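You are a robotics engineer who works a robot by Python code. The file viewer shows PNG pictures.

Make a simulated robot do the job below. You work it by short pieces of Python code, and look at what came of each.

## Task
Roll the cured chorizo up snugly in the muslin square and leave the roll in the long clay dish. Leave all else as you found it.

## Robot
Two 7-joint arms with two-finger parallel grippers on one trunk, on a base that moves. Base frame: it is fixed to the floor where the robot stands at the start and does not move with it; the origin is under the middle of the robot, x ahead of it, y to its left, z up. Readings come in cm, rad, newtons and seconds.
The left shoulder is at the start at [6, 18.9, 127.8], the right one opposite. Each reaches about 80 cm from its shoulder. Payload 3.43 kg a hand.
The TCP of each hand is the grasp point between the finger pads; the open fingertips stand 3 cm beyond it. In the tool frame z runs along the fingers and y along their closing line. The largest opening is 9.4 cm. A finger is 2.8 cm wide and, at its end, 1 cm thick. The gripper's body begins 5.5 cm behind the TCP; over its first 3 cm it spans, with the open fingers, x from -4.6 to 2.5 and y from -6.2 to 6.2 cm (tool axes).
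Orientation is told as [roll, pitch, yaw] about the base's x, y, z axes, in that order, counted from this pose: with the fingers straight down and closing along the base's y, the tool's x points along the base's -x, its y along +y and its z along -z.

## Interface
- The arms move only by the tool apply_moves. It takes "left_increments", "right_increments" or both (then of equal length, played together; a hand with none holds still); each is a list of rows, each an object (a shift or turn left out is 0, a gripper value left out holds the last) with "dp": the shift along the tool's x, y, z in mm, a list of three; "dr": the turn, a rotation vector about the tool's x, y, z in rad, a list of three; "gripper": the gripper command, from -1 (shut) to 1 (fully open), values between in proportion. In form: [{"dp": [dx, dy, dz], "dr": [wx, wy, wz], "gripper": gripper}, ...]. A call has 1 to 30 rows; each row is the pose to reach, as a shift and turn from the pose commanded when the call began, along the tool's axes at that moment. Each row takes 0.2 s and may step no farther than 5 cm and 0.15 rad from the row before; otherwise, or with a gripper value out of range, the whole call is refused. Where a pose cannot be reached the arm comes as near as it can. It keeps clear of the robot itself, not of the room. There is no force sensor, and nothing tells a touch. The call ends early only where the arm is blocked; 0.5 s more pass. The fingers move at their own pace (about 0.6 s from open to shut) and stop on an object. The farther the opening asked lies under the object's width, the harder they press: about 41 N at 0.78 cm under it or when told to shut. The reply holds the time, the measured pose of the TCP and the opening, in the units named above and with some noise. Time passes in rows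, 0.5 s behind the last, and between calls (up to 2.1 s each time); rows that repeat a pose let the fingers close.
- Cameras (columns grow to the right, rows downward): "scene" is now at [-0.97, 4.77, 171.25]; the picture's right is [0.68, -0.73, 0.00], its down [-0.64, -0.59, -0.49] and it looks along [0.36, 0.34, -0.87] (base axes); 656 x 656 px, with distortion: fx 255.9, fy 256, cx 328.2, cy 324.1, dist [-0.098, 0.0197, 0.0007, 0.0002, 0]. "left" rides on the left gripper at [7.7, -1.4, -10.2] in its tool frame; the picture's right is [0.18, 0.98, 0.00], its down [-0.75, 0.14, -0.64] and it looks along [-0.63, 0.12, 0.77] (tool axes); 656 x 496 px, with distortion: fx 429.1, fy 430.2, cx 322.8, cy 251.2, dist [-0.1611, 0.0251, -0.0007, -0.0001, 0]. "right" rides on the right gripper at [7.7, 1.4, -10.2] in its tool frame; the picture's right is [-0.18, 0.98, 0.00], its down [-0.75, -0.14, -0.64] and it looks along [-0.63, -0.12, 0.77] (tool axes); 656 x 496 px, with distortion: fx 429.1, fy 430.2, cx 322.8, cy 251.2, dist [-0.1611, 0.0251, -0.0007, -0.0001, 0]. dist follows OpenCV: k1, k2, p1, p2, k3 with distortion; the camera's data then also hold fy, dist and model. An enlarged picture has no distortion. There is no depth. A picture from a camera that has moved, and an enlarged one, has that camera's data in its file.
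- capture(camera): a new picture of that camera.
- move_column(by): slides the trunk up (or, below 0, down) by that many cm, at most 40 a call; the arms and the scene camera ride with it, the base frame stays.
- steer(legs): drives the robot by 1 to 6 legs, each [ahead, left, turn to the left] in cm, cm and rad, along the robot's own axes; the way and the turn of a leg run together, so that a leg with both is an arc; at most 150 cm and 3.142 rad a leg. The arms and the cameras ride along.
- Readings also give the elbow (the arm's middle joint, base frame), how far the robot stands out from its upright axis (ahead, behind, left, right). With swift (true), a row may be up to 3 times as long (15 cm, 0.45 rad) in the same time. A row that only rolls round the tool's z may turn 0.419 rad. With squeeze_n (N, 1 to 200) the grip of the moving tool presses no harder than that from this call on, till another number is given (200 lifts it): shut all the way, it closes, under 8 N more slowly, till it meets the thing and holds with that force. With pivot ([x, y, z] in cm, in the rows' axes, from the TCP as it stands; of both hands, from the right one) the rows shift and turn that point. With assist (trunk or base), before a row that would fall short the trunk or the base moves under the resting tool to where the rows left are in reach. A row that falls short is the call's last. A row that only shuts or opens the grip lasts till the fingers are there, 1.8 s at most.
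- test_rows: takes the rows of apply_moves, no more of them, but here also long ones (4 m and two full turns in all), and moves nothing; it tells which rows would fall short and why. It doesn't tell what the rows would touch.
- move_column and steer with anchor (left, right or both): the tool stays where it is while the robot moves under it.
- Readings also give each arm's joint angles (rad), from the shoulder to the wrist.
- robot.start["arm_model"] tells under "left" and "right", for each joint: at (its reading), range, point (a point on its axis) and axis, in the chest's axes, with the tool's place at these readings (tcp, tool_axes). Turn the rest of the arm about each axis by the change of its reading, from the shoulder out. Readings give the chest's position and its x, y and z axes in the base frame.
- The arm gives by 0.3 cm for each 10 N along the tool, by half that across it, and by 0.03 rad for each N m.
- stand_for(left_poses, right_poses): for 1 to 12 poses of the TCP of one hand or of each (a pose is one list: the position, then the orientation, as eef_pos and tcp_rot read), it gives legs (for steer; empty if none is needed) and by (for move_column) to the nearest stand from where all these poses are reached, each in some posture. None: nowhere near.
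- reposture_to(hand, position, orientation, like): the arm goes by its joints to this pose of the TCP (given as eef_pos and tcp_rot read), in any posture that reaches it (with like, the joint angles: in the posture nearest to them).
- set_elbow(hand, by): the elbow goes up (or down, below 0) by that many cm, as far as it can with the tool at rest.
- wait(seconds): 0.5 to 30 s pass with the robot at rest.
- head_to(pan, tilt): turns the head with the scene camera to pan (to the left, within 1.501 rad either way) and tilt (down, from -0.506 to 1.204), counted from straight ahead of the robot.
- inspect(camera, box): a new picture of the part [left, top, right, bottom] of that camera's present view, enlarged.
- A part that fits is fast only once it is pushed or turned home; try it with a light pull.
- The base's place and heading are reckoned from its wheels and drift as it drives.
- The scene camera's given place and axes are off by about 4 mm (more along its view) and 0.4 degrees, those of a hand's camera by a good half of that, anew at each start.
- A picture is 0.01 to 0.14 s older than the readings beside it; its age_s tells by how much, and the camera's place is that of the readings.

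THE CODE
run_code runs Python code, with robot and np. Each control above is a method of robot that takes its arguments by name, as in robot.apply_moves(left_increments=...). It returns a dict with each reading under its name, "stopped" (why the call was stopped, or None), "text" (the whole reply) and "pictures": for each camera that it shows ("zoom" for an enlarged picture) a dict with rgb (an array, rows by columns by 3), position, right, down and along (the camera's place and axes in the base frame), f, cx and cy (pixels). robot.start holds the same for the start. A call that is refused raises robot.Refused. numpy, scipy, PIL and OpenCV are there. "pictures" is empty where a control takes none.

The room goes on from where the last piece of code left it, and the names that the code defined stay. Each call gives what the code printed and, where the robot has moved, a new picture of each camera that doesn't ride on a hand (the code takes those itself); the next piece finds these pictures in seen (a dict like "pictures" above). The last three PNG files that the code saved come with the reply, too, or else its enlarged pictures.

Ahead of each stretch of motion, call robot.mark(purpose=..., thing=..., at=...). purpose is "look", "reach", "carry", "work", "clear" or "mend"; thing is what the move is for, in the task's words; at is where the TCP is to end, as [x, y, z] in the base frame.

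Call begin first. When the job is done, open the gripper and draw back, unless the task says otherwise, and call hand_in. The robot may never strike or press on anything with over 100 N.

Request:
begin()

```text
The code runs in /workdir/runs/start0.
time: 0.0
left_eef_pos: [27.25, 37.38, 102.42]
left_tcp_rot: [-0.003, -0.001, -0.001]
left_grip_width: 9.41
left_joint angles: [0.712, 0.286, 0.7, 1.967, 0.0, 0.188, -0.712]
left_elbow: [21.12, 31.45, 148.96]
right_eef_pos: [28.55, 1.02, 111.69]
right_tcp_rot: [0.002, 0.001, 0.001]
right_grip_width: 9.43
right_joint angles: [-0.717, 0.243, 0.298, 2.149, 0.0, 0.454, 0.717]
right_elbow: [17.34, -9.14, 154.7]
trunk travel left (down, up): [-85.0, 14.0]
robot x, y, heading: [0.08, -0.12, -0.003]
stands out: [34.1, 23.0, 43.6, 28.0]
chest position: [0.03, 0.2, 127.85]
chest axes: [[1.0, 0.0, -0.0009], [0.0, 1.0, -0.0012], [0.0009, 0.0012, 1.0]]
head pan, tilt: [0.752, 1.054]
at 0 s; pictures: scene
```

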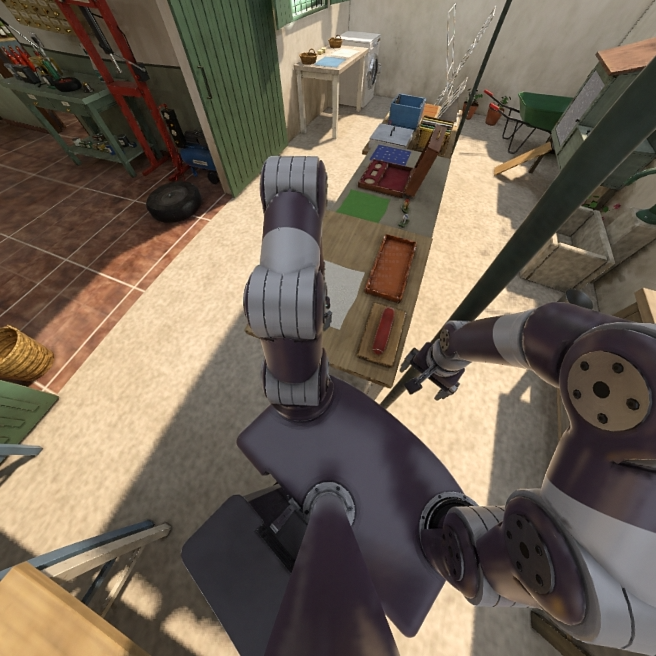

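```python
from PIL import Image
print(robot.start.keys())
print(robot.start['arm_model'])
z=robot.inspect(camera="scene", box=[290,190,450,400])
Image.fromarray(z['pictures']['zoom']['rgb']).save('z0.png')
print({k:v for k,v in z['pictures']['zoom'].items() if k!='rgb'})
l=robot.capture(camera="left")
r=robot.capture(camera="right")
print(l['text'])
print(l['pictures'].keys())
Image.fromarray(l['pictures']['left']['rgb']).save('l0.png')
Image.fromarray(r['pictures']['right']['rgb']).save('r0.png')
print({k:v for k,v in l['pictures']['left'].items() if k!='rgb'})
print({k:v for k,v in r['pictures']['right'].items() if k!='rgb'})
print({k:v for k,v in robot.start['pictures']['scene'].items() if k!='rgb'})
```

```text
dict_keys(['stopped', 'text', 'time', 'left_eef_pos', 'left_tcp_rot', 'left_grip_width', 'left_joint angles', 'left_elbow', 'right_eef_pos', 'right_tcp_rot', 'right_grip_width', 'right_joint angles', 'right_elbow', 'trunk travel left (down, up)', 'robot x, y, heading', 'stands out', 'chest position', 'chest axes', 'head pan, tilt', 'pictures', 'arm_model'])
{'left': {'at': [0.71227, 0.28554, 0.70058, 1.96734, -0.00017, 0.18797, -0.71227], 'range': [[-2.25147, 2.25147], [-0.31416, 2.70526], [-0.45379, 1.65806], [0.03491, 2.56563], [-2.86234, 2.86234], [-2.00713, 0.95993], [-3.00197, 3.00197]], 'point': [[5.9, 18.74, -9.93], [5.89, 18.73, 0.07], [9.26, 21.64, 15.31], [20.73, 31.54, 21.2], [24.54, 34.83, 13.35], [27.15, 37.1, -4.71], [27.16, 37.11, -11.71]], 'axis': [[-0.0009, -0.0012, 1.0], [-0.6536, 0.7568, 0.0003], [-0.6536, 0.7568, 0.0003], [-0.6536, 0.7568, 0.0003], [-0.1424, -0.1234, 0.9821], [-0.6535, 0.7569, 0.0003], [-0.0009, -0.0012, 1.0]], 'slides': [False, False, False, False, False, False, False], 'tcp': [27.17, 37.12, -25.21], 'tool_axes': [[-1.0,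 0.0, -0.0009], [0.0, 1.0, 0.0012], [0.0009, 0.0012, -1.0]]}, 'right': {'at': [-0.71716, 0.24295, 0.29758, 2.14763, 0.0, 0.45344, 0.71716], 'range': [[-2.25147, 2.25147], [-0.31416, 2.70526], [-0.45379, 1.65806], [0.03491, 2.56563], [-2.86234, 2.86234], [-2.00713, 0.95993], [-3.00197, 3.00197]], 'point': [[5.9, -19.02, -9.98], [5.89, -19.03, 0.02], [8.76, -16.54, 15.44], [17.15, -9.23, 27.28], [22.36, -4.68, 21.03], [28.44, 0.63, 4.51], [28.45, 0.64, -2.49]], 'axis': [[0.0009, 0.0012, -1.0], [-0.6572, 0.7537, 0.0003], [-0.6572, 0.7537, 0.0003], [-0.6572, 0.7537, 0.0003], [0.3309, 0.2889, -0.8983], [-0.6572, 0.7537, 0.0003], [0.0008, 0.0011, -1.0]], 'slides': [False, False, False, False, False, False, False], 'tcp': [28.46, 0.65, -15.99], 'tool_axes': [[-1.0, 0.0, -0.0008], [0.0, 1.0, 0.0011], [0.0008, 0.0011, -1.0]]}}
{'position': array([ -0.97,   4.77, 171.25]), 'right': array([ 6.831e-01, -7.303e-01,  3.000e-04]), 'down': array([-0.6351, -0.5943, -0.4934]), 'along': array([ 0.3605,  0.3369, -0.8698]), 'f': 765.9, 'cx': 195.3, 'cy': 422.1, 'age_s': 0.029}
taken
dict_keys(['left'])
{'position': array([ 19.8 ,  35.8 , 112.62]), 'right': array([-1.834e-01,  9.830e-01,  5.000e-04]), 'down': array([0.7544, 0.1404, 0.6412]), 'along': array([ 0.6303,  0.118 , -0.7674]), 'f': 429.1, 'cx': 322.8, 'cy': 251.2, 'fy': 430.2, 'dist': array([-1.611e-01,  2.510e-02, -7.000e-04, -1.000e-04,  0.000e+00]), 'model': 'radial', 'age_s': 0.047}
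{'position': array([ 21.01,   2.31, 121.86]), 'right': array([ 0.1853,  0.9827, -0.0023]), 'down': array([ 0.7549, -0.1408,  0.6406]), 'along': array([ 0.6293, -0.1205, -0.7678]), 'f': 429.1, 'cx': 322.8, 'cy': 251.2, 'fy': 430.2, 'dist': array([-1.611e-01,  2.510e-02, -7.000e-04, -1.000e-04,  0.000e+00]), 'model': 'radial', 'age_s': 0.029}
{'position': array([ -0.97,   4.77, 171.25]), 'right': array([ 6.831e-01, -7.303e-01,  3.000e-04]), 'down': array([-0.6351, -0.5943, -0.4934]), 'along': array([ 0.3605,  0.3369, -0.8698]), 'f': 255.9, 'cx': 328.2, 'cy': 324.1, 'fy': 256.0, 'dist': array([-0.098 ,  0.0197,  0.0007,  0.0002,  0.    ]), 'model': 'radial', 'age_s': 0.029}
at 0 s; pictures: z0.png, l0.png, r0.png
```

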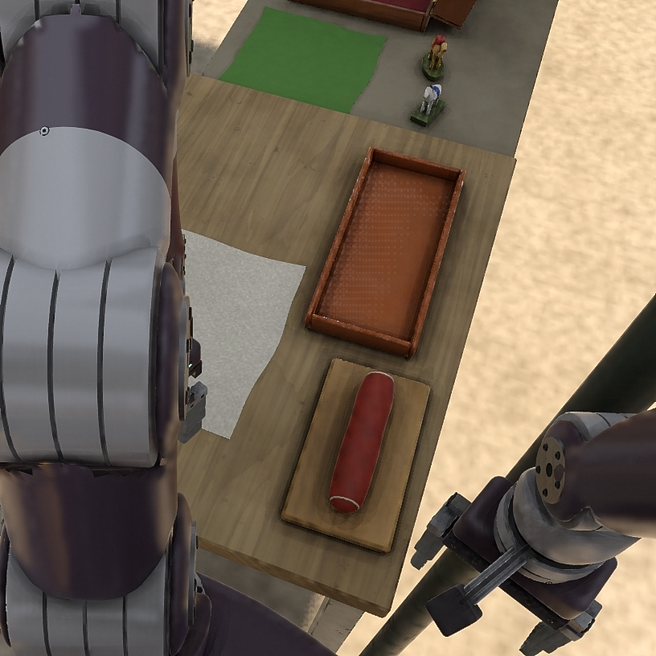

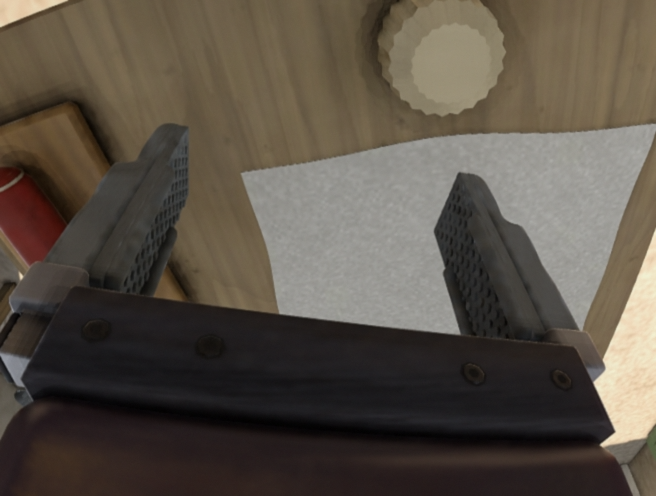

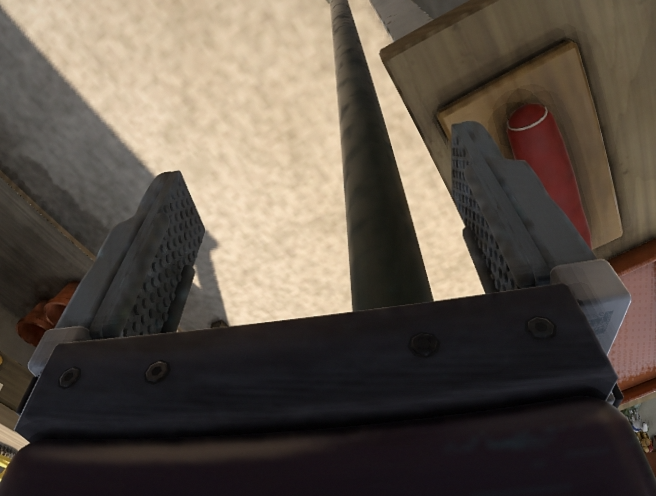

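```python
import cv2
from scipy.spatial.transform import Rotation as Rot
def ray(p,u,v):
    if 'dist' in p and p.get('dist') is not None:
        K=np.array([[p['f'],0,p['cx']],[0,p.get('fy',p['f']),p['cy']],[0,0,1]])
        x,y=cv2.undistortPointsIter(np.array([[[u,v]]],float),K,np.array(p['dist']),None,None,(3,100,1e-9))[0,0]
    else:
        x,y=(u-p['cx'])/p['f'],(v-p['cy'])/p['f']
    d=x*np.array(p['right'])+y*np.array(p['down'])+np.array(p['along'])
    return np.array(p['position']),d/np.linalg.norm(d)
def onz(p,u,v,z):
    o,d=ray(p,u,v); return o+d*(z-o[2])/d[2]
def tri(*obs):
    A=np.zeros((3,3));b=np.zeros(3);rs=[]
    for p,u,v in obs:
        o,d=ray(p,u,v);M=np.eye(3)-np.outer(d,d);A+=M;b+=M@o;rs.append((o,M))
    X=np.linalg.solve(A,b)
    return X.round(2),[round(float(np.linalg.norm(M@(X-o))),2) for o,M in rs]
def proj(p,X):
    X=np.atleast_2d(X)-p['position']
    c=np.stack([X@p['right'],X@p['down'],X@p['along']],1)
    K=np.array([[p['f'],0,p['cx']],[0,p.get('fy',p['f']),p['cy']],[0,0,1]])
    d=np.array(p['dist']) if p.get('dist') is not None else np.zeros(5)
    return cv2.projectPoints(c,np.zeros(3),np.zeros(3),K,d)[0][:,0]
Z0=z['pictures']['zoom'];L0=l['pictures']['left'];R0=r['pictures']['right'];S0=robot.start['pictures']['scene']
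print('table corner',tri((Z0,386,615),(R0,380,52)))
print('board corner',tri((Z0,281,517),(R0,574,41),(L0,76,101)))
print('board corner2',tri((Z0,389,550),(R0,438,113)))
print('board corner3',tri((Z0,333,360),(R0,622,233)))
print('muslin',tri((Z0,230,438),(L0,242,172)))
for i,b in enumerate([[340,290,420,370],[355,225,435,305],[200,270,420,490]]):
    zz=robot.inspect(camera="scene", box=b)
    globals()['ZA%d'%i]=zz['pictures']['zoom']
    Image.fromarray(zz['pictures']['zoom']['rgb']).save(f'za{i}.png')
```

```text
table corner (array([30.82,  5.17, 85.86]), [0.08, 0.08])
board corner (array([31.85, 21.4 , 86.09]), [0.05, 0.03, 0.01])
board corner2 (array([36.79,  9.46, 86.54]), [0.23, 0.23])
board corner3 (array([54.01, 30.83, 86.  ]), [0.03, 0.03])
muslin (array([35.59, 32.96, 86.05]), [0.06, 0.06])
at 0 s; pictures: za0.png, za1.png, za2.png
```

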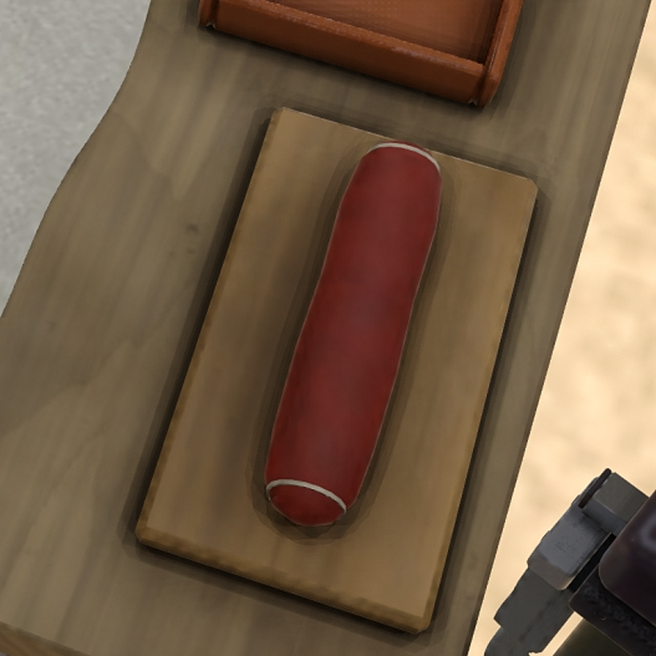

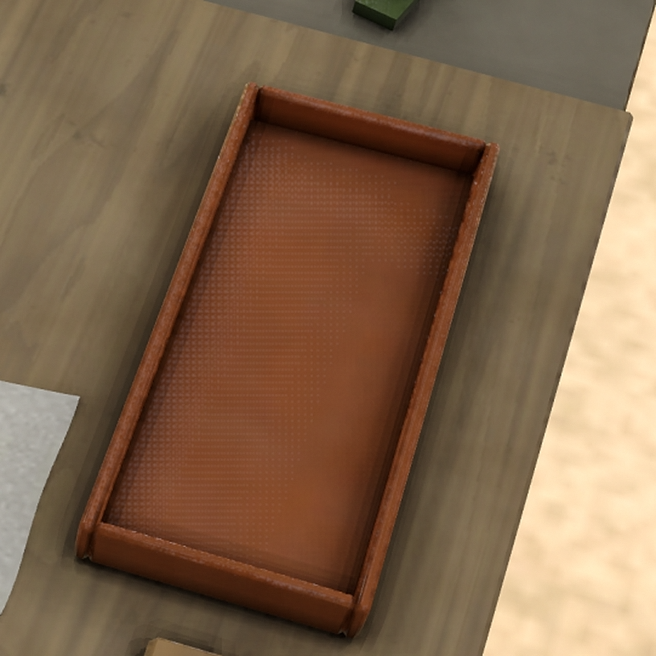

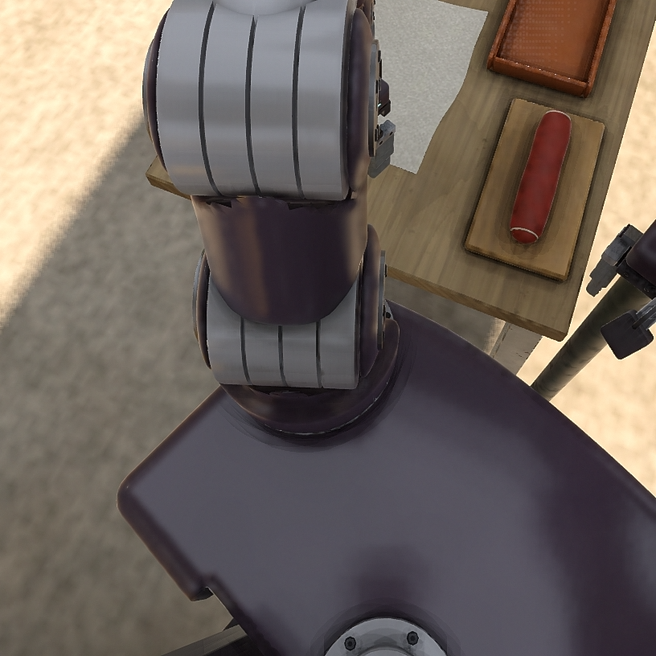

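```python
def topdown(p,z,x0,x1,y0,y1,s=8,grid=True):
    xs=np.arange(x1,x0,-1/s);ys=np.arange(y1,y0,-1/s)
    X,Y=np.meshgrid(xs,ys,indexing='ij')
    P=np.stack([X.ravel(),Y.ravel(),np.full(X.size,z)],1)
    c=P-p['position'];cz=c@p['along'];x=c@p['right']/cz;y=c@p['down']/cz
    r2=x*x+y*y
    if p.get('dist') is not None:
        k1,k2,p1,p2,k3=p['dist'];f=1+k1*r2+k2*r2**2
        x,y=x*f+2*p1*x*y+p2*(r2+2*x*x),y*f+p1*(r2+2*y*y)+2*p2*x*y
    u=p['f']*x+p['cx'];v=p.get('fy',p['f'])*y+p['cy']
    u[cz<0]=-1
    im=cv2.remap(p['rgb'],u.reshape(X.shape).astype('f4'),v.reshape(X.shape).astype('f4'),cv2.INTER_LINEAR)
    if grid:
        im=im.copy()
        for x in range(int(np.ceil(x0/10)*10),int(x1),10):
            cv2.line(im,(0,int((x1-x)*s)),(im.shape[1],int((x1-x)*s)),(0,255,255),1);cv2.putText(im,f'x{x}',(2,int((x1-x)*s)-2),0,0.4,(255,255,0),1)
        for y in range(int(np.ceil(y0/10)*10),int(y1),10):
            cv2.line(im,(int((y1-y)*s),0),(int((y1-y)*s),im.shape[0]),(0,255,255),1);cv2.putText(im,f'y{y}',(int((y1-y)*s)+2,12),0,0.4,(255,255,0),1)
    return im
a=topdown(Z0,85.8,0,110,-10,100,7);b=topdown(L0,85.8,0,110,-10,100,7);c=topdown(S0,85.8,0,110,-10,100,7)
Image.fromarray(a).save('a.png');Image.fromarray(b).save('b.png');Image.fromarray(c).save('c.png')
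print(tri((R0,385,75),(Z0,384,618)))
```

```text
(array([35.25,  5.69, 75.31]), [0.98, 0.98])
at 0 s; pictures: a.png, b.png, c.png
```

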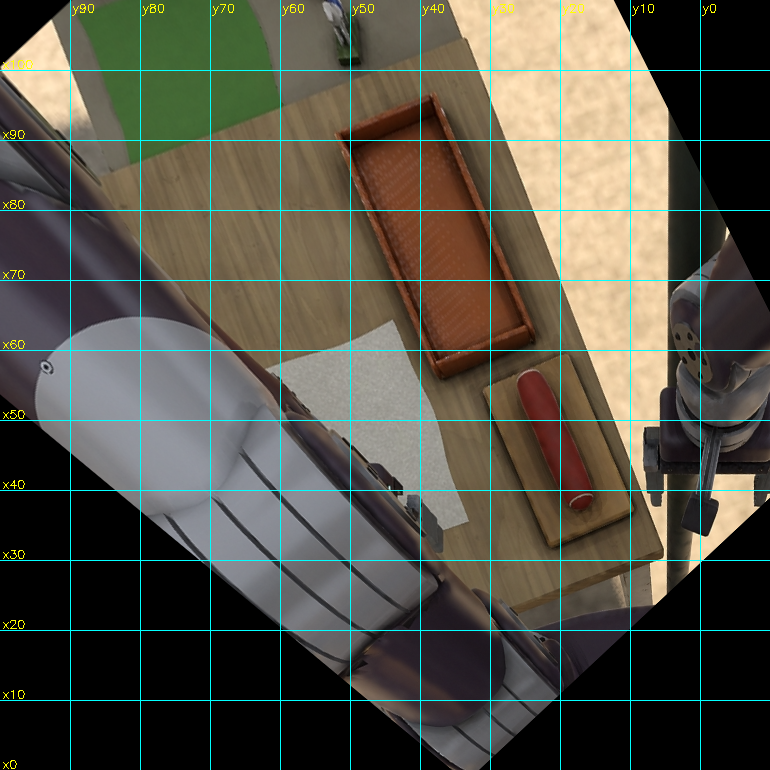

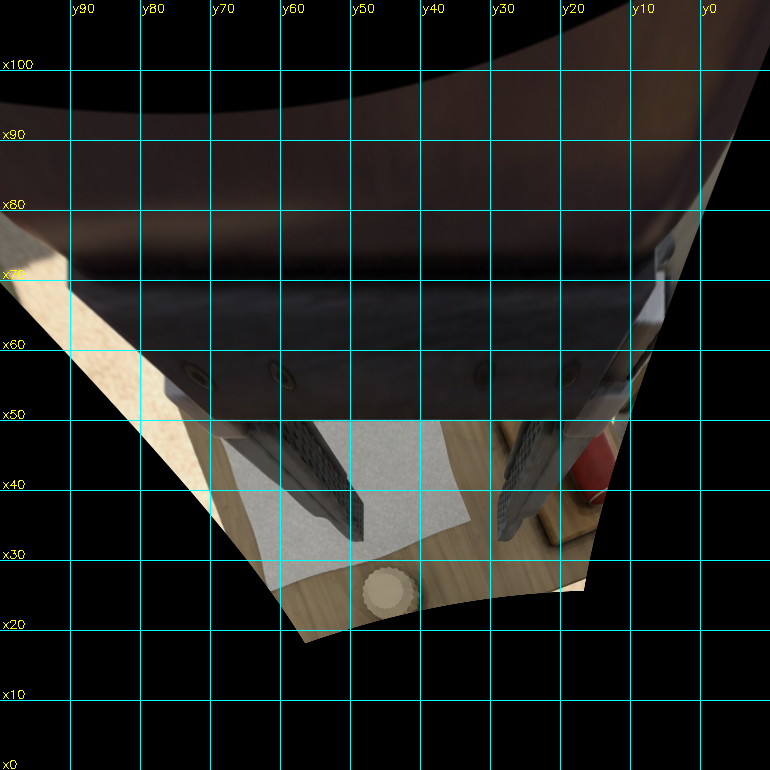

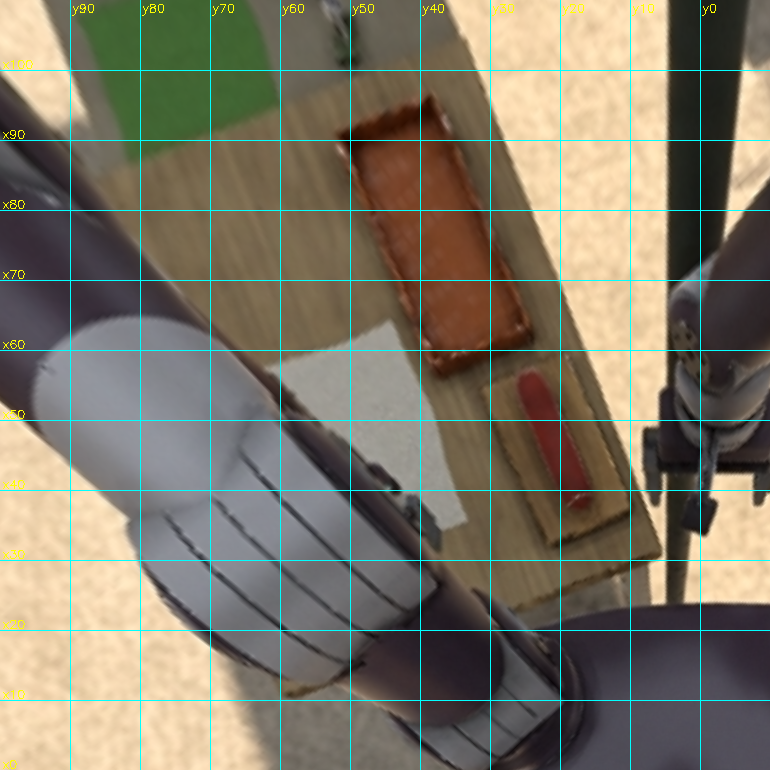

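```python
f=topdown(S0,0,-150,200,-130,220,2.4,grid=False).copy()
s=2.4;x1=200;y1=220
def pp(x,y):return (int((y1-y)*s),int((x1-x)*s))
for x in range(-150,200,50):
    cv2.line(f,pp(x,220),pp(x,-130),(0,255,255),1);cv2.putText(f,f'x{x}',pp(x+2,218),0,0.4,(255,255,0),1)
for y in range(-100,220,50):
    cv2.line(f,pp(200,y),pp(-150,y),(0,255,255),1);cv2.putText(f,f'y{y}',pp(194,y-1),0,0.4,(255,255,0),1)
cs=[onz(Z0,386,615,85.8),onz(Z0,516,158,85.8),onz(Z0,186,75,85.8),onz(ZA2,146,175,85.8)]
print(np.round(cs,1))
cv2.polylines(f,[np.array([pp(c[0],c[1]) for c in cs])],True,(255,0,0),2)
Image.fromarray(f).save('floor.png')
# pole
for p,u,v in [(R0,352,300),(R0,430,295),(R0,330,5),(R0,346,5),(S0,480,283),(S0,502,293),(S0,620,100),(S0,650,140)]:
    o,d=ray(p,u,v);print(o,np.degrees(np.arctan2(d[1],d[0])).round(1),d.round(3))
zz=robot.inspect(camera="scene", box=[0,400,300,656]);Image.fromarray(zz['pictures']['zoom']['rgb']).save('zb.png')
zz=robot.inspect(camera="right", box=[420,20,656,280]);ZR=zz['pictures']['zoom'];Image.fromarray(ZR['rgb']).save('zr.png')
```

```text
[[ 30.9   5.2  85.8]
 [104.8  33.6  85.8]
 [ 83.7  86.1  85.8]
 [ 10.6  59.5  85.8]]
[ 21.01   2.31 121.86] -5.5 [ 0.721 -0.069 -0.689]
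[ 21.01   2.31 121.86] 8.6 [ 0.727  0.109 -0.677]
[ 21.01   2.31 121.86] -5.8 [ 0.15  -0.015 -0.989]
[ 21.01   2.31 121.86] 6.6 [ 0.156  0.018 -0.988]
[ -0.97   4.77 171.25] -0.9 [ 0.748 -0.011 -0.664]
[ -0.97   4.77 171.25] -6.6 [ 0.752 -0.087 -0.654]
[ -0.97   4.77 171.25] -0.5 [ 0.981 -0.009 -0.196]
[ -0.97   4.77 171.25] -6.8 [ 0.964 -0.114 -0.241]
at 0 s; pictures: floor.png, zb.png, zr.png
```

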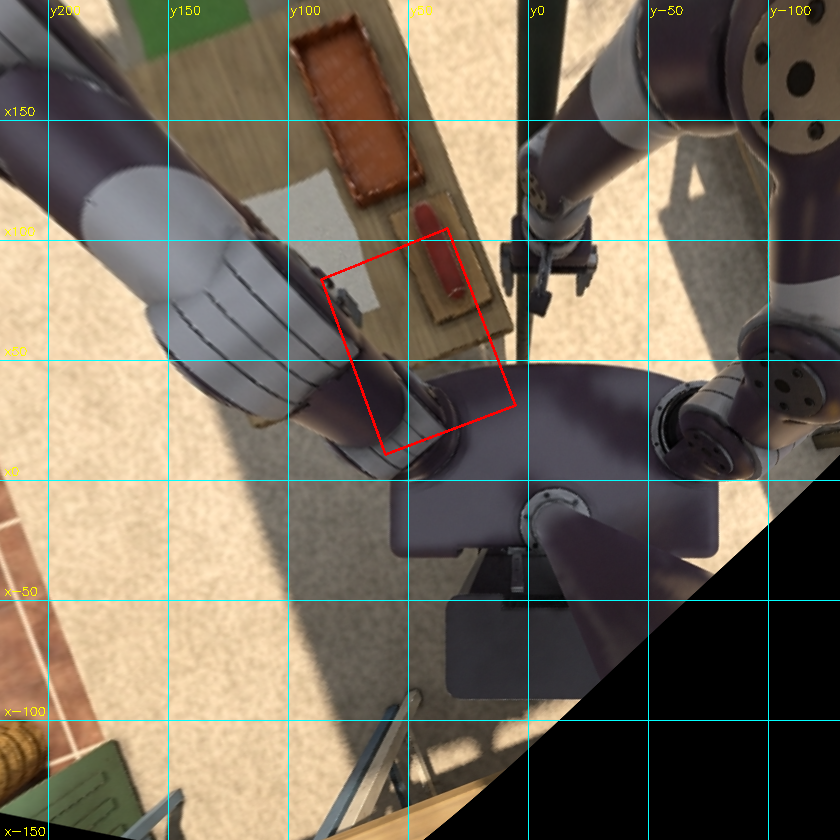

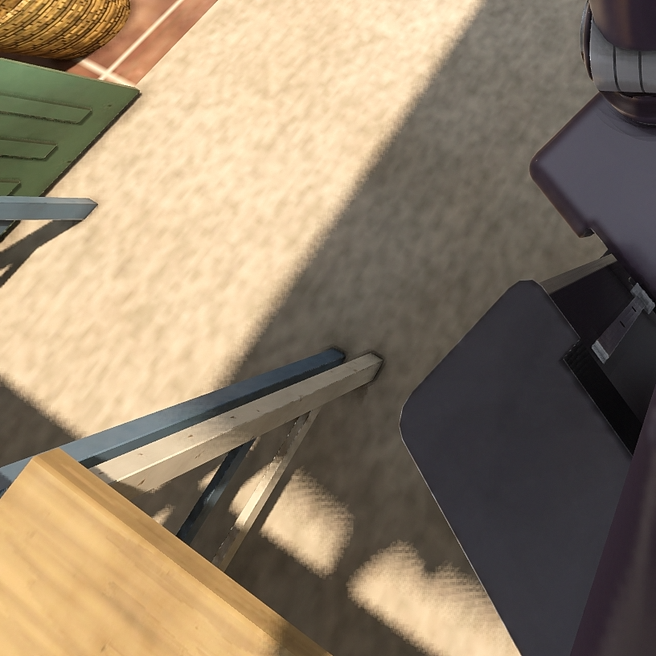

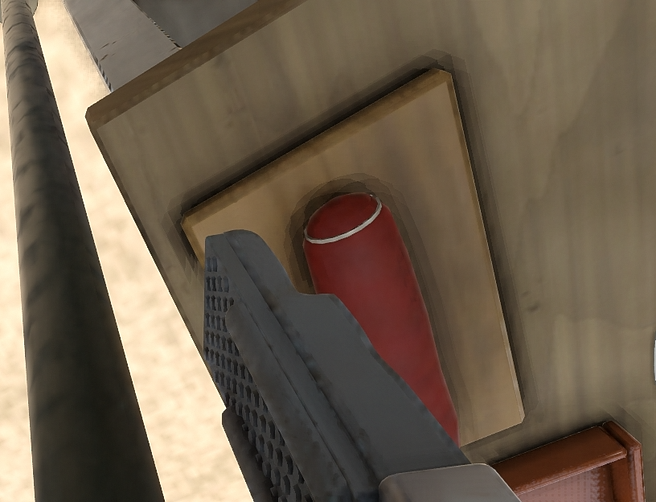

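```python
zz=robot.inspect(camera="left", box=[0,60,280,340]);ZL=zz['pictures']['zoom'];Image.fromarray(ZL['rgb']).save('zl.png')
for zt in [85,86]:
    a=topdown(ZR,zt,25,60,10,40,14,grid=False);b=topdown(ZL,zt,25,60,10,40,14,grid=False);c=topdown(ZA0,zt,25,60,10,40,14,grid=False)
    Image.fromarray(np.hstack([a,b,c])).save(f't{zt}.png')
```

```text
at 0 s; pictures: zl.png, t85.png, t86.png
```

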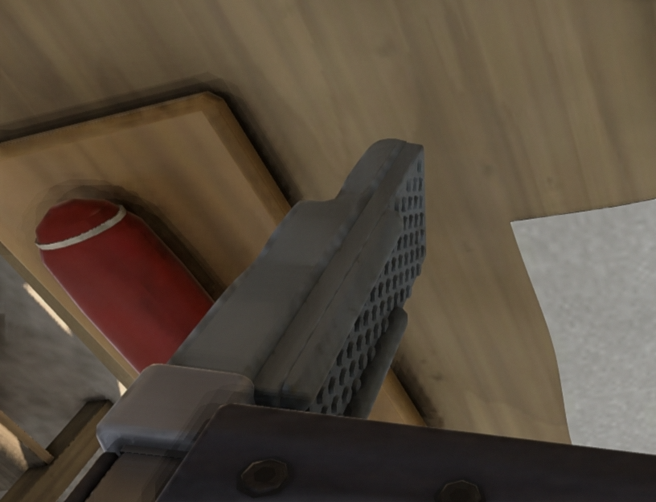

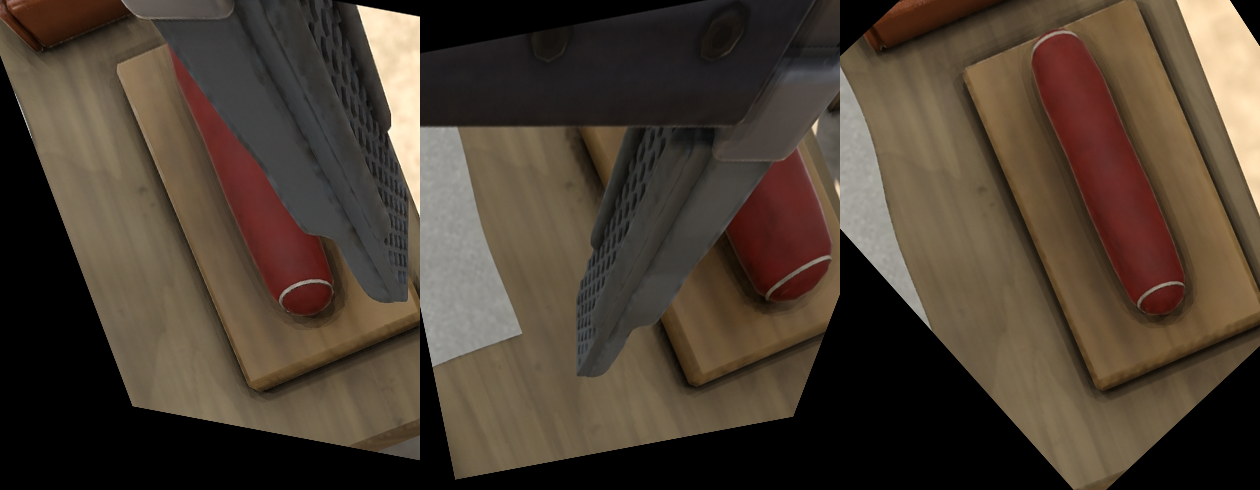

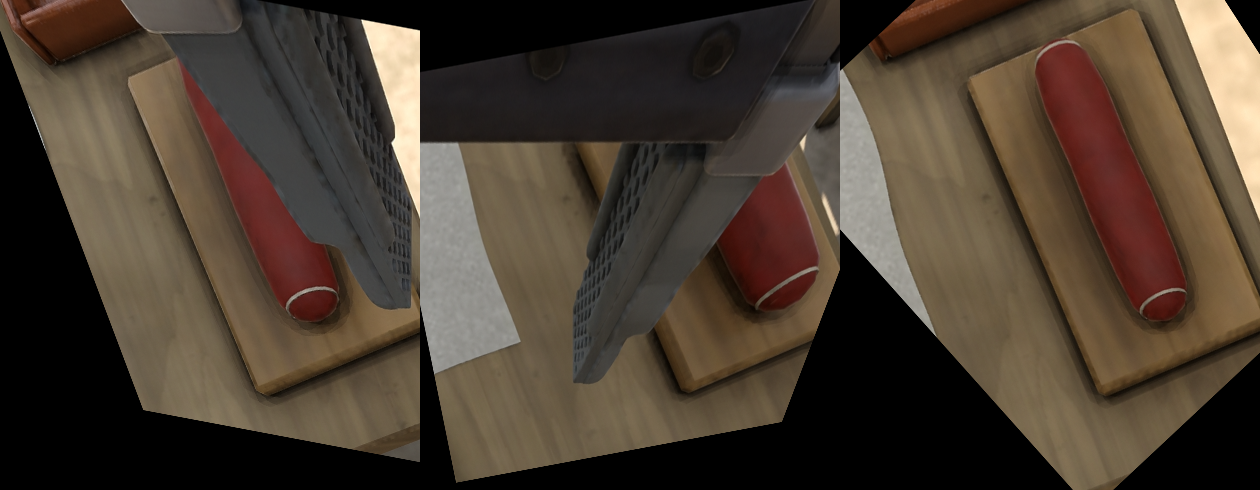

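```python
print('knot',tri((ZR,533,301),(ZL,436,366),(ZA0,191,230)), tri((ZR,533,301),(ZL,436,366)))
print('board top corner',tri((ZR,441,81),(ZL,201,109)), tri((ZR,441,81),(ZL,201,109),(ZA0,147,528)))
from scipy.optimize import least_squares
def redmask(p):
    im=p['rgb'].astype(float);return ((im[...,0]>1.9*im[...,1])&(im[...,2]>0.8*im[...,1])&(im[...,0]>50)).astype('u1')
# silhouette points
obs=[(ZA0,[(332,238),(318,290),(298,345),(280,410),(270,455),(434,240),(418,295),(403,355),(388,410),(368,465)]),
     (ZR,[(308,270),(403,250),(420,305),(440,365),(456,415)]),
     (ZL,[(60,285),(100,335),(128,367),(165,245),(205,292)])]
def res(q):
    a=np.array([40,q[0],q[2]]);b=np.array([55,q[1],q[2]]);ax=(b-a)/np.linalg.norm(b-a);out=[]
    for p,pts in obs:
        for u,v in pts:
            o,d=ray(p,u,v);n=np.cross(d,ax);n/=np.linalg.norm(n);out.append(abs((o-a)@n)-q[3])
    return out
s=least_squares(res,[18,23,89,2.1]);print(s.x,np.round(s.fun,2))
zc=s.x[2]
print(onz(ZA0,304,527,zc),onz(ZA0,402,141,zc),onz(ZR,340,195,zc),onz(ZL,65,202,zc))
for zt in [85.7]:
    print('muslin',onz(ZL,511,222,zt),onz(ZA1,79,397,zt),onz(L0,655,124,zt),onz(Z0,230,438,zt))
```

```text
knot (array([45.85, 29.52, 85.39]), [0.09, 0.24, 0.33]) (array([45.68, 29.39, 85.39]), [0.06, 0.06])
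board top corner (array([32.24, 20.94, 86.87]), [0.1, 0.1]) (array([32.19, 20.99, 86.89]), [0.09, 0.13, 0.11])
[17.67249003 24.0846601  89.06102187  2.13158648] [ 0.13  0.05  0.19  0.12 -0.03  0.07  0.03  0.09  0.1  -0.1  -0.03 -0.1
 -0.1  -0.03  0.01 -0.2  -0.01  0.05 -0.17 -0.07]
[35.89834602 15.76131948 89.06102187] [54.82855517 24.48998386 89.06102187] [35.69178796 16.16676311 89.06102187] [36.09744453 16.18668158 89.06102187]
muslin [35.81175225 32.86705107 85.7       ] [64.40196089 43.93341516 85.7       ] [25.6686637  61.52573231 85.7       ] [35.80205682 33.10509132 85.7       ]
at 0 s; pictures: none, as the robot has not moved
```

```python
zz=robot.inspect(camera="left", box=[230,90,450,250]);ZM1=zz['pictures']['zoom'];Image.fromarray(ZM1['rgb']).save('m1.png')
zz=robot.inspect(camera="left", box=[440,100,656,360]);ZM2=zz['pictures']['zoom'];Image.fromarray(ZM2['rgb']).save('m2.png')
ZT=85.4
for u,v in [(655,124),(637,170),(620,230),(603,280),(586,325)]: print('left edge',onz(L0,u,v,85.55).round(1))
for u,v in [(655,215),(625,290),(605,345)]: print('table edge',onz(L0,u,v,85.4).round(1))
R_0=np.diag([-1.,1,-1])
def RT(rpy): return Rot.from_euler('xyz',rpy).as_matrix()@R_0
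def toRPY(R): return Rot.from_matrix(R@R_0.T).as_euler('xyz')
print(robot.stand_for(left_poses=[[45.4,20,90,0,0,0.4],[43,56,89,0,0,0.36]]))
```

```text
left edge [25.7 61.7 85.6]
left edge [29.5 62.5 85.6]
left edge [35.  64.7 85.6]
left edge [40.7 66.7 85.6]
left edge [46.9 68.9 85.6]
table edge [33.  67.3 85.4]
table edge [41.6 70.3 85.4]
table edge [49.9 73.8 85.4]
{'stopped': None, 'text': 'legs: [[0.0, 7.5, 0.0]]\nby: -10.0', 'legs': [[0.0, 7.5, 0.0]], 'by': -10.0, 'pictures': {}}
at 0 s; pictures: scene, m1.png, m2.png
```

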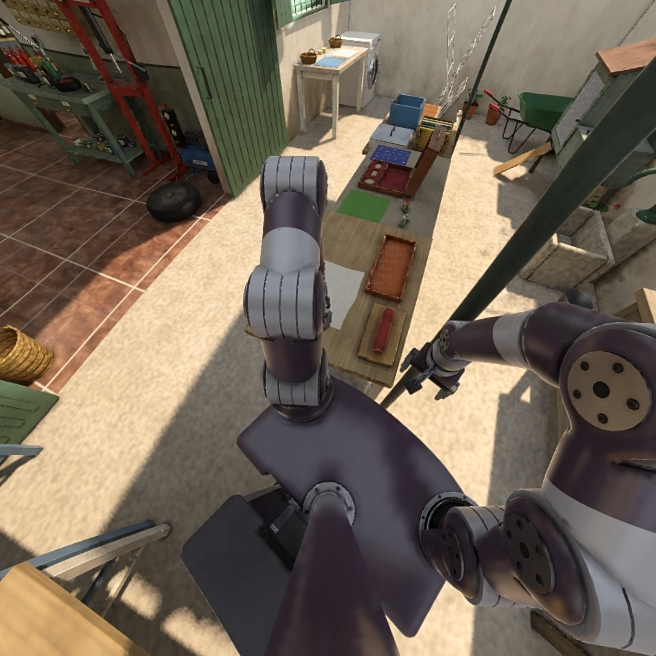

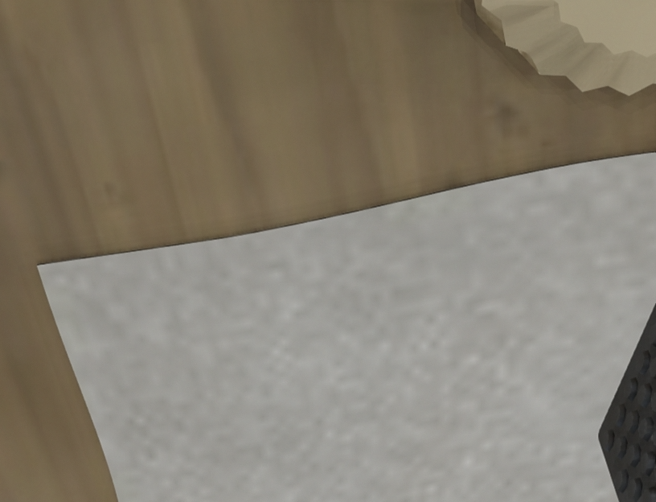

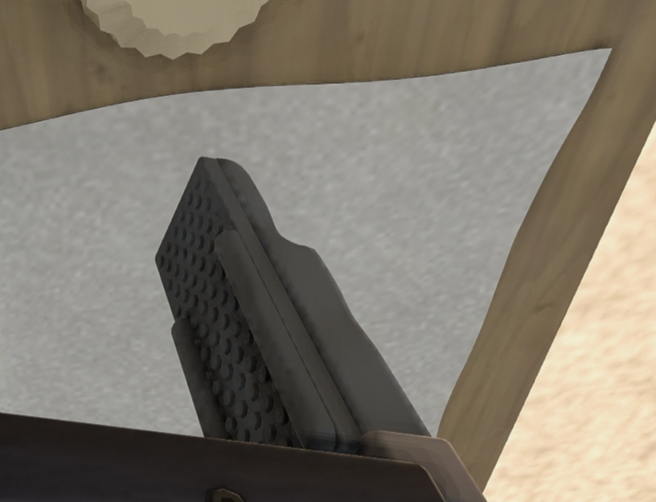

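```python
from scipy.spatial.transform import Slerp
from scipy.interpolate import PchipInterpolator
ST={'last':robot.start}
CMD={h:[np.array(robot.start[h+'_eef_pos'],float),RT(robot.start[h+'_tcp_rot']),1.0] for h in('left','right')}
def meas(h,r=None):
    r=r or ST['last'];return np.array(r[h+'_eef_pos'],float),RT(r[h+'_tcp_rot'])
def sync(r=None,hands=('left','right')):
    if r is not None: ST['last']=r
    for h in hands: CMD[h][0],CMD[h][1]=meas(h)
def G(w): return float(np.clip(w/9.4*2-1,-1,1))
def path(h,wps,start=None):
    """wps: (pos,R,grip,nrows); smooth curve through them"""
    p0,Rr0,g0=start or CMD[h]
    t=[0];P=[p0];Rs=[Rr0];gs=[g0]
    for p,R,g,n in wps:
        t.append(t[-1]+n);P.append(np.array(P[-1] if p is None else p,float));Rs.append(Rs[-1] if R is None else R);gs.append(gs[-1] if g is None else g)
    T=np.arange(1,t[-1]+1)
    from scipy.interpolate import CubicHermiteSpline
    P=np.array(P);d=PchipInterpolator(t,P).derivative()(t) if len(t)>2 else np.repeat(((P[1]-P[0])/t[1])[None],2,0)
    d[0]*=0.5;d[-1]*=0.3
    pos=CubicHermiteSpline(t,P,d)(T)
    RR=Slerp(t,Rot.from_matrix(np.array(Rs)))(T).as_matrix()
    return [(pos[i],RR[i],float(np.interp(T[i],t,gs))) for i in range(len(T))]
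def rows(h,poses):
    p0,Rr0,_=CMD[h]
    return [{'dp':(Rr0.T@(p-p0)*10).tolist(),'dr':Rot.from_matrix(Rr0.T@R).as_rotvec().tolist(),'gripper':float(g)} for p,R,g in poses]
def test(left=None,right=None):
    kw={}
    if left: kw['left_increments']=rows('left',left)
    if right: kw['right_increments']=rows('right',right)
    print(robot.test_rows(**kw)['text'])
def show(r):
    for h in('left','right'):
        p,R=meas(h,r);print(h,p,np.round(r[h+'_tcp_rot'],3),'w',r[h+'_grip_width'],'err',(p-CMD[h][0]).round(2),np.round(Rot.from_matrix(R@CMD[h][1].T).as_rotvec(),3),'q',r[h+'_joint angles'])
    print('stopped',r['stopped'],'t',r['time'],'base',r['robot x, y, heading'],'chest',r['chest position'],'out',r['stands out'])
def go(left=None,right=None,**kw):
    if left: kw['left_increments']=rows('left',left)
    if right: kw['right_increments']=rows('right',right)
    r=robot.apply_moves(**kw);ST['last']=r
    if left: CMD['left']=list(left[-1])
    if right: CMD['right']=list(right[-1])
    show(r)
    if r['stopped']: print(r['text'])
    return r
def cap(c,name=None,box=None):
    p=robot.inspect(camera=c,box=box)['pictures']['zoom'] if box else robot.capture(camera=c)['pictures'][c]
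    if name: Image.fromarray(p['rgb']).save(name+'.png')
    return p
Rc=RT([0,0,np.radians(23.1)]);Rm=RT([0,0,np.radians(20.5)])
pA=path('left',[([42,23,101],Rc,G(7.5),7),([45.4,20,96.5],Rc,G(7.5),4)])
pB=path('left',[([45.4,20,90.5],Rc,G(7.5),4),([45.3,22,96],Rc,None,4),([43.7,52,95],Rm,None,9),([43.6,55,89.1],Rm,None,5)],start=pA[-1])
test(left=pA+pB[:-3])
test(left=[pA[-1],pB[3],pB[-1]])
```

```text
every row is in reach
every row is in reach
at 0 s; pictures: scene
```

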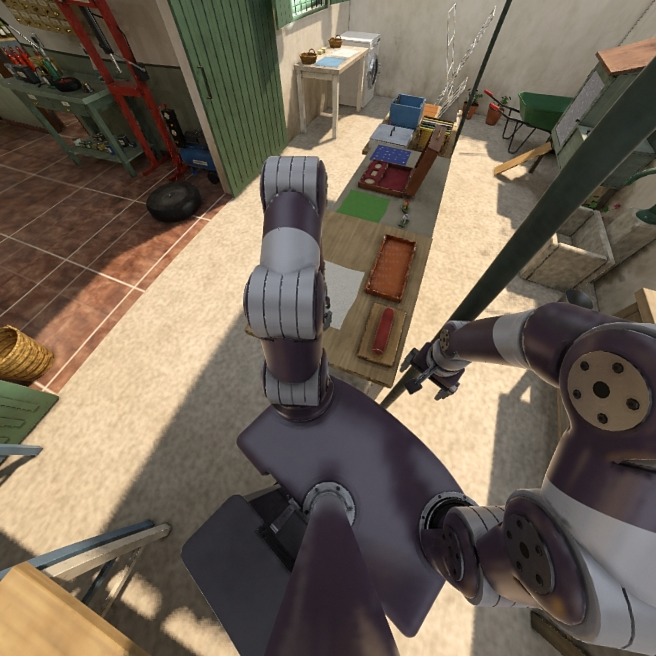

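```python
robot.mark(purpose="reach",thing="cured chorizo",at=[45.4,20,90.5])
r=go(left=pA)
L1=cap('left','l1');S1=cap('scene');Z1=cap('scene','z1',[250,200,440,390])
```

```text
left [45.15 20.   96.45] [ 0.007 -0.003  0.406] w 7.49 err [-0.25  0.   -0.05] [ 0.008 -0.     0.003] q [0.023, 0.7, 0.579, 1.51, -0.019, 0.353, 0.401]
right [ 28.75   0.92 111.66] [0.002 0.001 0.001] w 9.43 err [ 0.2  -0.1  -0.03] [0. 0. 0.] q [-0.719, 0.243, 0.298, 2.147, -0.002, 0.454, 0.719]
stopped None t 3.3 base [0.08, -0.12, -0.003] chest [0.12, 0.01, 127.75] out [50.1, 23.0, 25.7, 28.1]
at 3 s; pictures: scene, l1.png, z1.png
```

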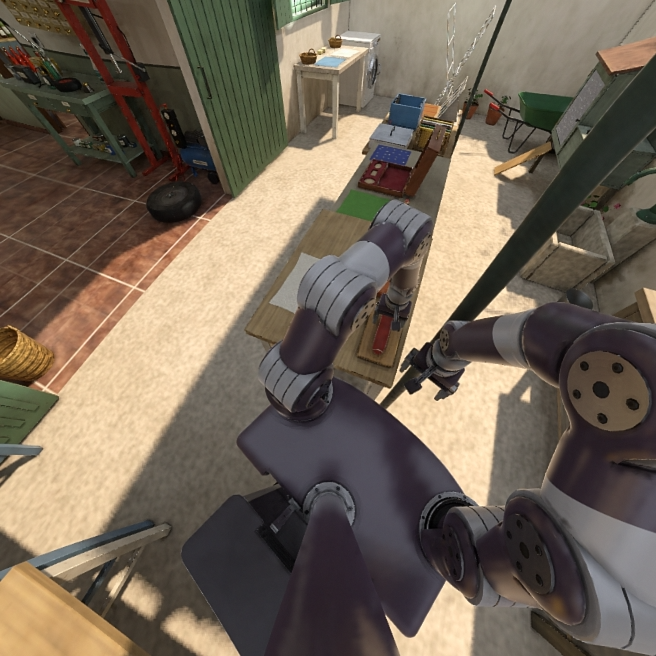

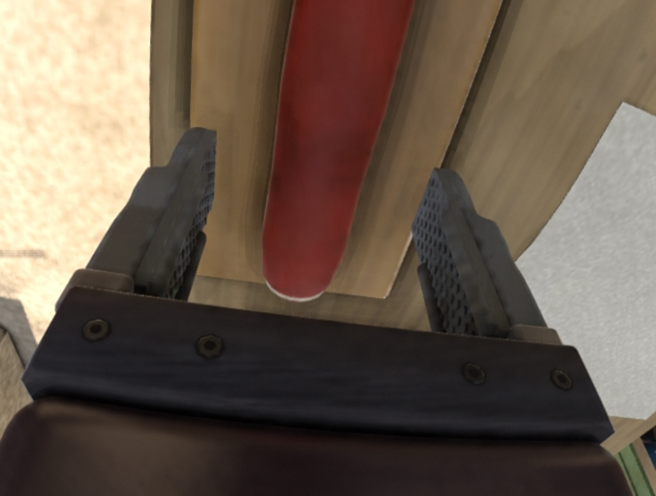

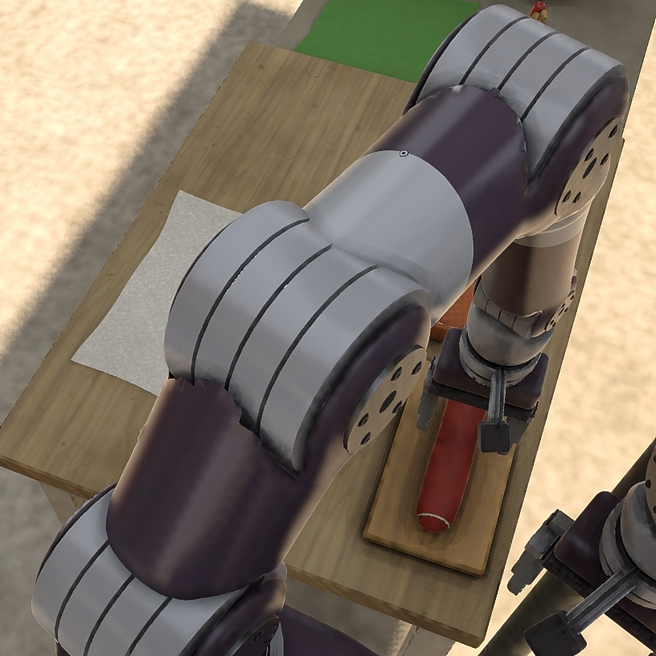

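```python
for u,v in [(291,20),(412,20),(277,120),(384,120),(266,220),(354,220),(294,302)]: print(onz(L1,u,v,89.05).round(2))
print('A',tri((L1,622,101),(ZL,511,222)))
print('C',tri((Z1,71,359),(ZM2,612,48)))
print('boardfar',tri((L1,388,298),(ZR,522,420)))
for u,v in [(71,359),(105,322),(140,268),(165,228),(180,191),(240,211)]: print(onz(Z1,u,v,85.55).round(2))
```

```text
[42.09 16.53 89.05]
[39.47 20.34 89.05]
[45.9  18.18 89.05]
[43.34 22.01 89.05]
[50.8  20.39 89.05]
[48.35 24.09 89.05]
[55.13 24.69 89.05]
A (array([35.64, 32.88, 85.94]), [0.02, 0.02])
C (array([26.01, 63.47, 83.92]), [0.02, 0.02])
boardfar (array([52.01, 29.13, 88.62]), [0.28, 0.28])
[25.53 62.39 85.55]
[32.07 63.56 85.55]
[40.98 66.79 85.55]
[47.97 69.45 85.55]
[54.07 72.87 85.55]
[57.05 64.23 85.55]
at 3 s; pictures: none, as the robot has not moved
```

```python
r=go(left=path('left',[([45.35,20.3,90.5],Rc,G(7.5),4),(None,None,-1,1)]),squeeze_n=15)
L2=cap('left','l2')
```

```text
left [45.39 20.31 90.72] [ 0.002 -0.001  0.405] w 4.43 err [0.04 0.01 0.22] [ 0.002 -0.     0.002] q [0.033, 0.871, 0.593, 1.391, -0.007, 0.283, 0.379]
right [ 28.75   0.93 111.67] [0.002 0.001 0.001] w 9.43 err [ 0.2  -0.09 -0.02] [0. 0. 0.] q [-0.719, 0.243, 0.298, 2.149, -0.002, 0.454, 0.719]
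stopped None t 6.9 base [0.08, -0.12, -0.003] chest [0.12, 0.02, 127.75] out [50.2, 23.0, 25.7, 28.0]
at 7 s; pictures: scene, l2.png
```

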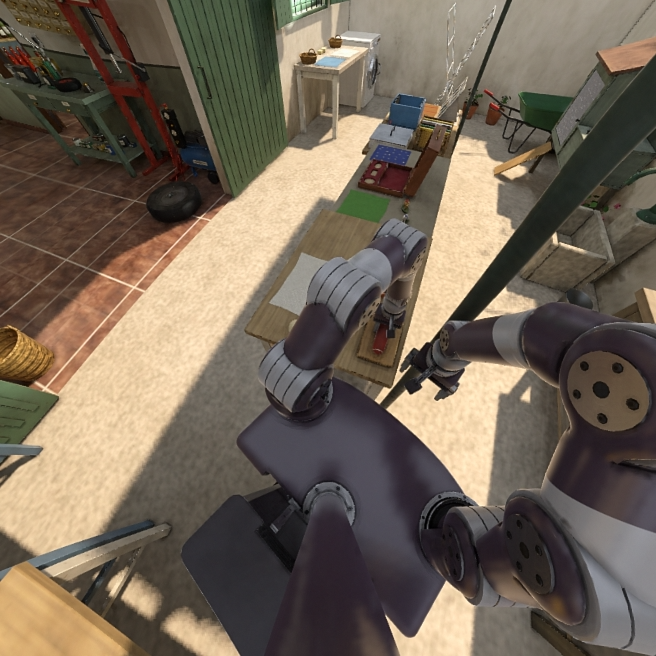

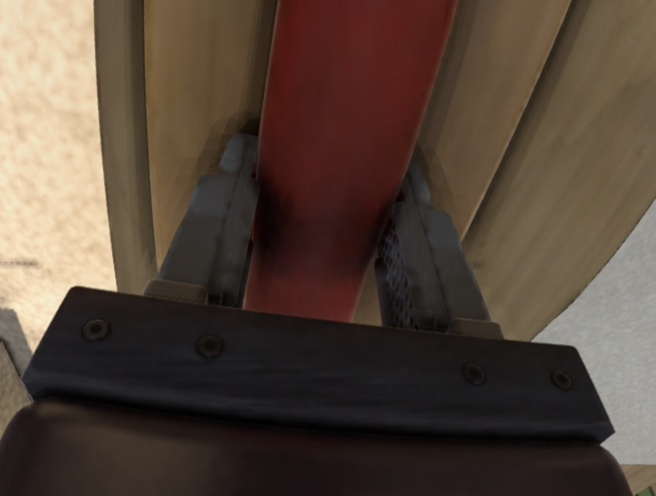

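```python
robot.mark(purpose="carry",thing="cured chorizo",at=[43.75,55.15,89.4])
r=go(left=path('left',[([45.0,22,95.5],Rc,None,4),([43.8,52,94.5],Rm,None,10),([43.75,55.15,89.5],Rm,None,6)]))
L3=cap('left','l3');Z3=cap('scene','z3',[240,200,430,390])
```

```text
left [43.8  55.08 89.57] [ 0.005 -0.002  0.357] w 4.43 err [ 0.05 -0.07  0.07] [ 0.005 -0.    -0.001] q [0.761, 1.321, 0.258, 0.829, -0.007, 0.728, -0.398]
right [ 28.61   1.05 111.72] [0.002 0.001 0.001] w 9.43 err [0.06 0.03 0.03] [0. 0. 0.] q [-0.716, 0.241, 0.298, 2.15, 0.0, 0.452, 0.716]
stopped None t 11.7 base [0.08, -0.12, -0.003] chest [0.2, 0.29, 127.72] out [49.2, 23.0, 60.4, 27.9]
at 12 s; pictures: scene, l3.png, z3.png
```

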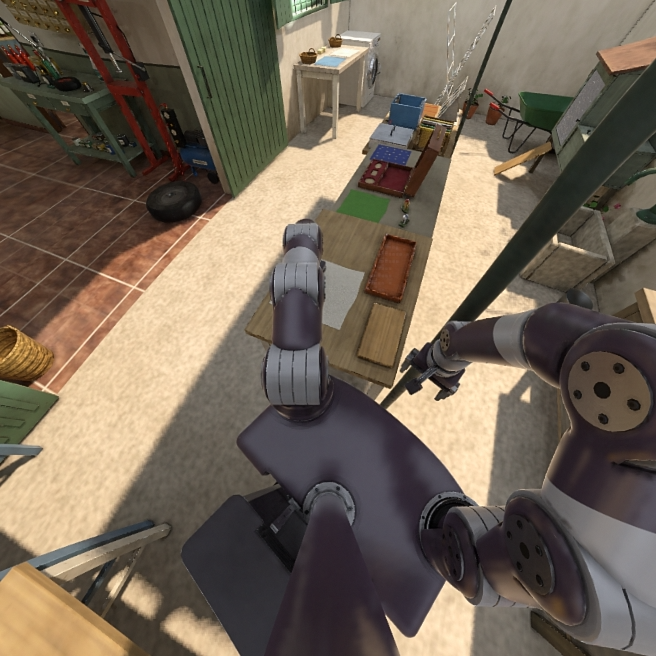

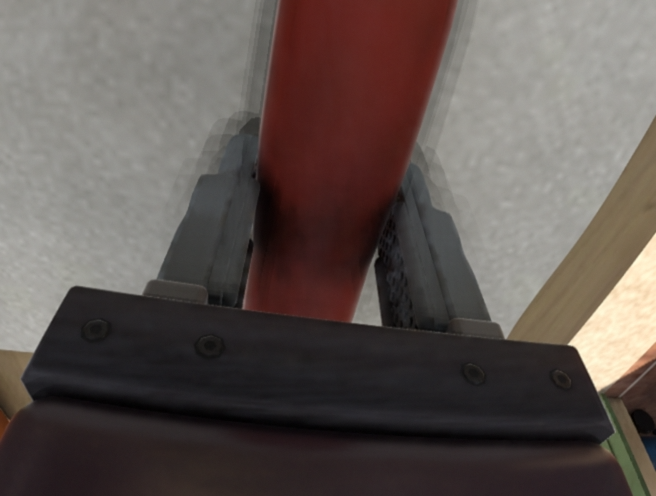

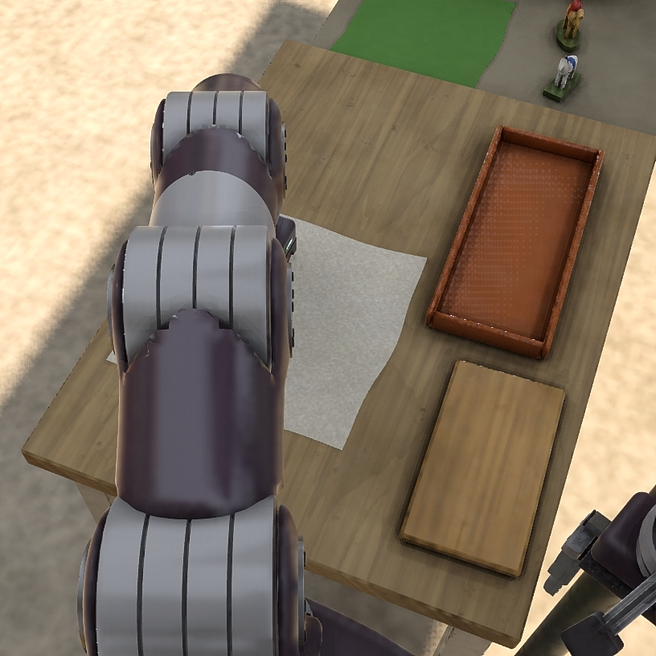

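```python
RL=RT([0,0,-np.pi/2]);RR_=RT([0,0,np.pi/2])
robot.mark(purpose="clear",thing="cured chorizo",at=[28,24,105])
r=go(left=path('left',[([43.75,55.15,89.35],Rm,None,1),(None,None,G(6.5),2),([43.4,54.7,96],Rm,None,4)]))
L4=cap('left','l4')
pC=path('left',[([38,45,102],RT([0,0,-0.3]),None,5),([28,24,105],RL,G(4.0),10)])
test(left=pC)
```

```text
left [43.51 54.69 96.19] [ 0.004 -0.001  0.359] w 6.45 err [ 0.11 -0.01  0.19] [0.004 0.    0.001] q [0.761, 1.107, 0.297, 0.981, -0.007, 0.752, -0.398]
right [ 28.57   1.03 111.74] [0.002 0.001 0.001] w 9.43 err [0.02 0.01 0.05] [0. 0. 0.] q [-0.716, 0.241, 0.298, 2.15, 0.0, 0.454, 0.716]
stopped None t 13.8 base [0.08, -0.12, -0.003] chest [0.15, 0.24, 127.72] out [48.9, 23.0, 60.1, 27.9]
every row is in reach
at 14 s; pictures: scene, l4.png
```

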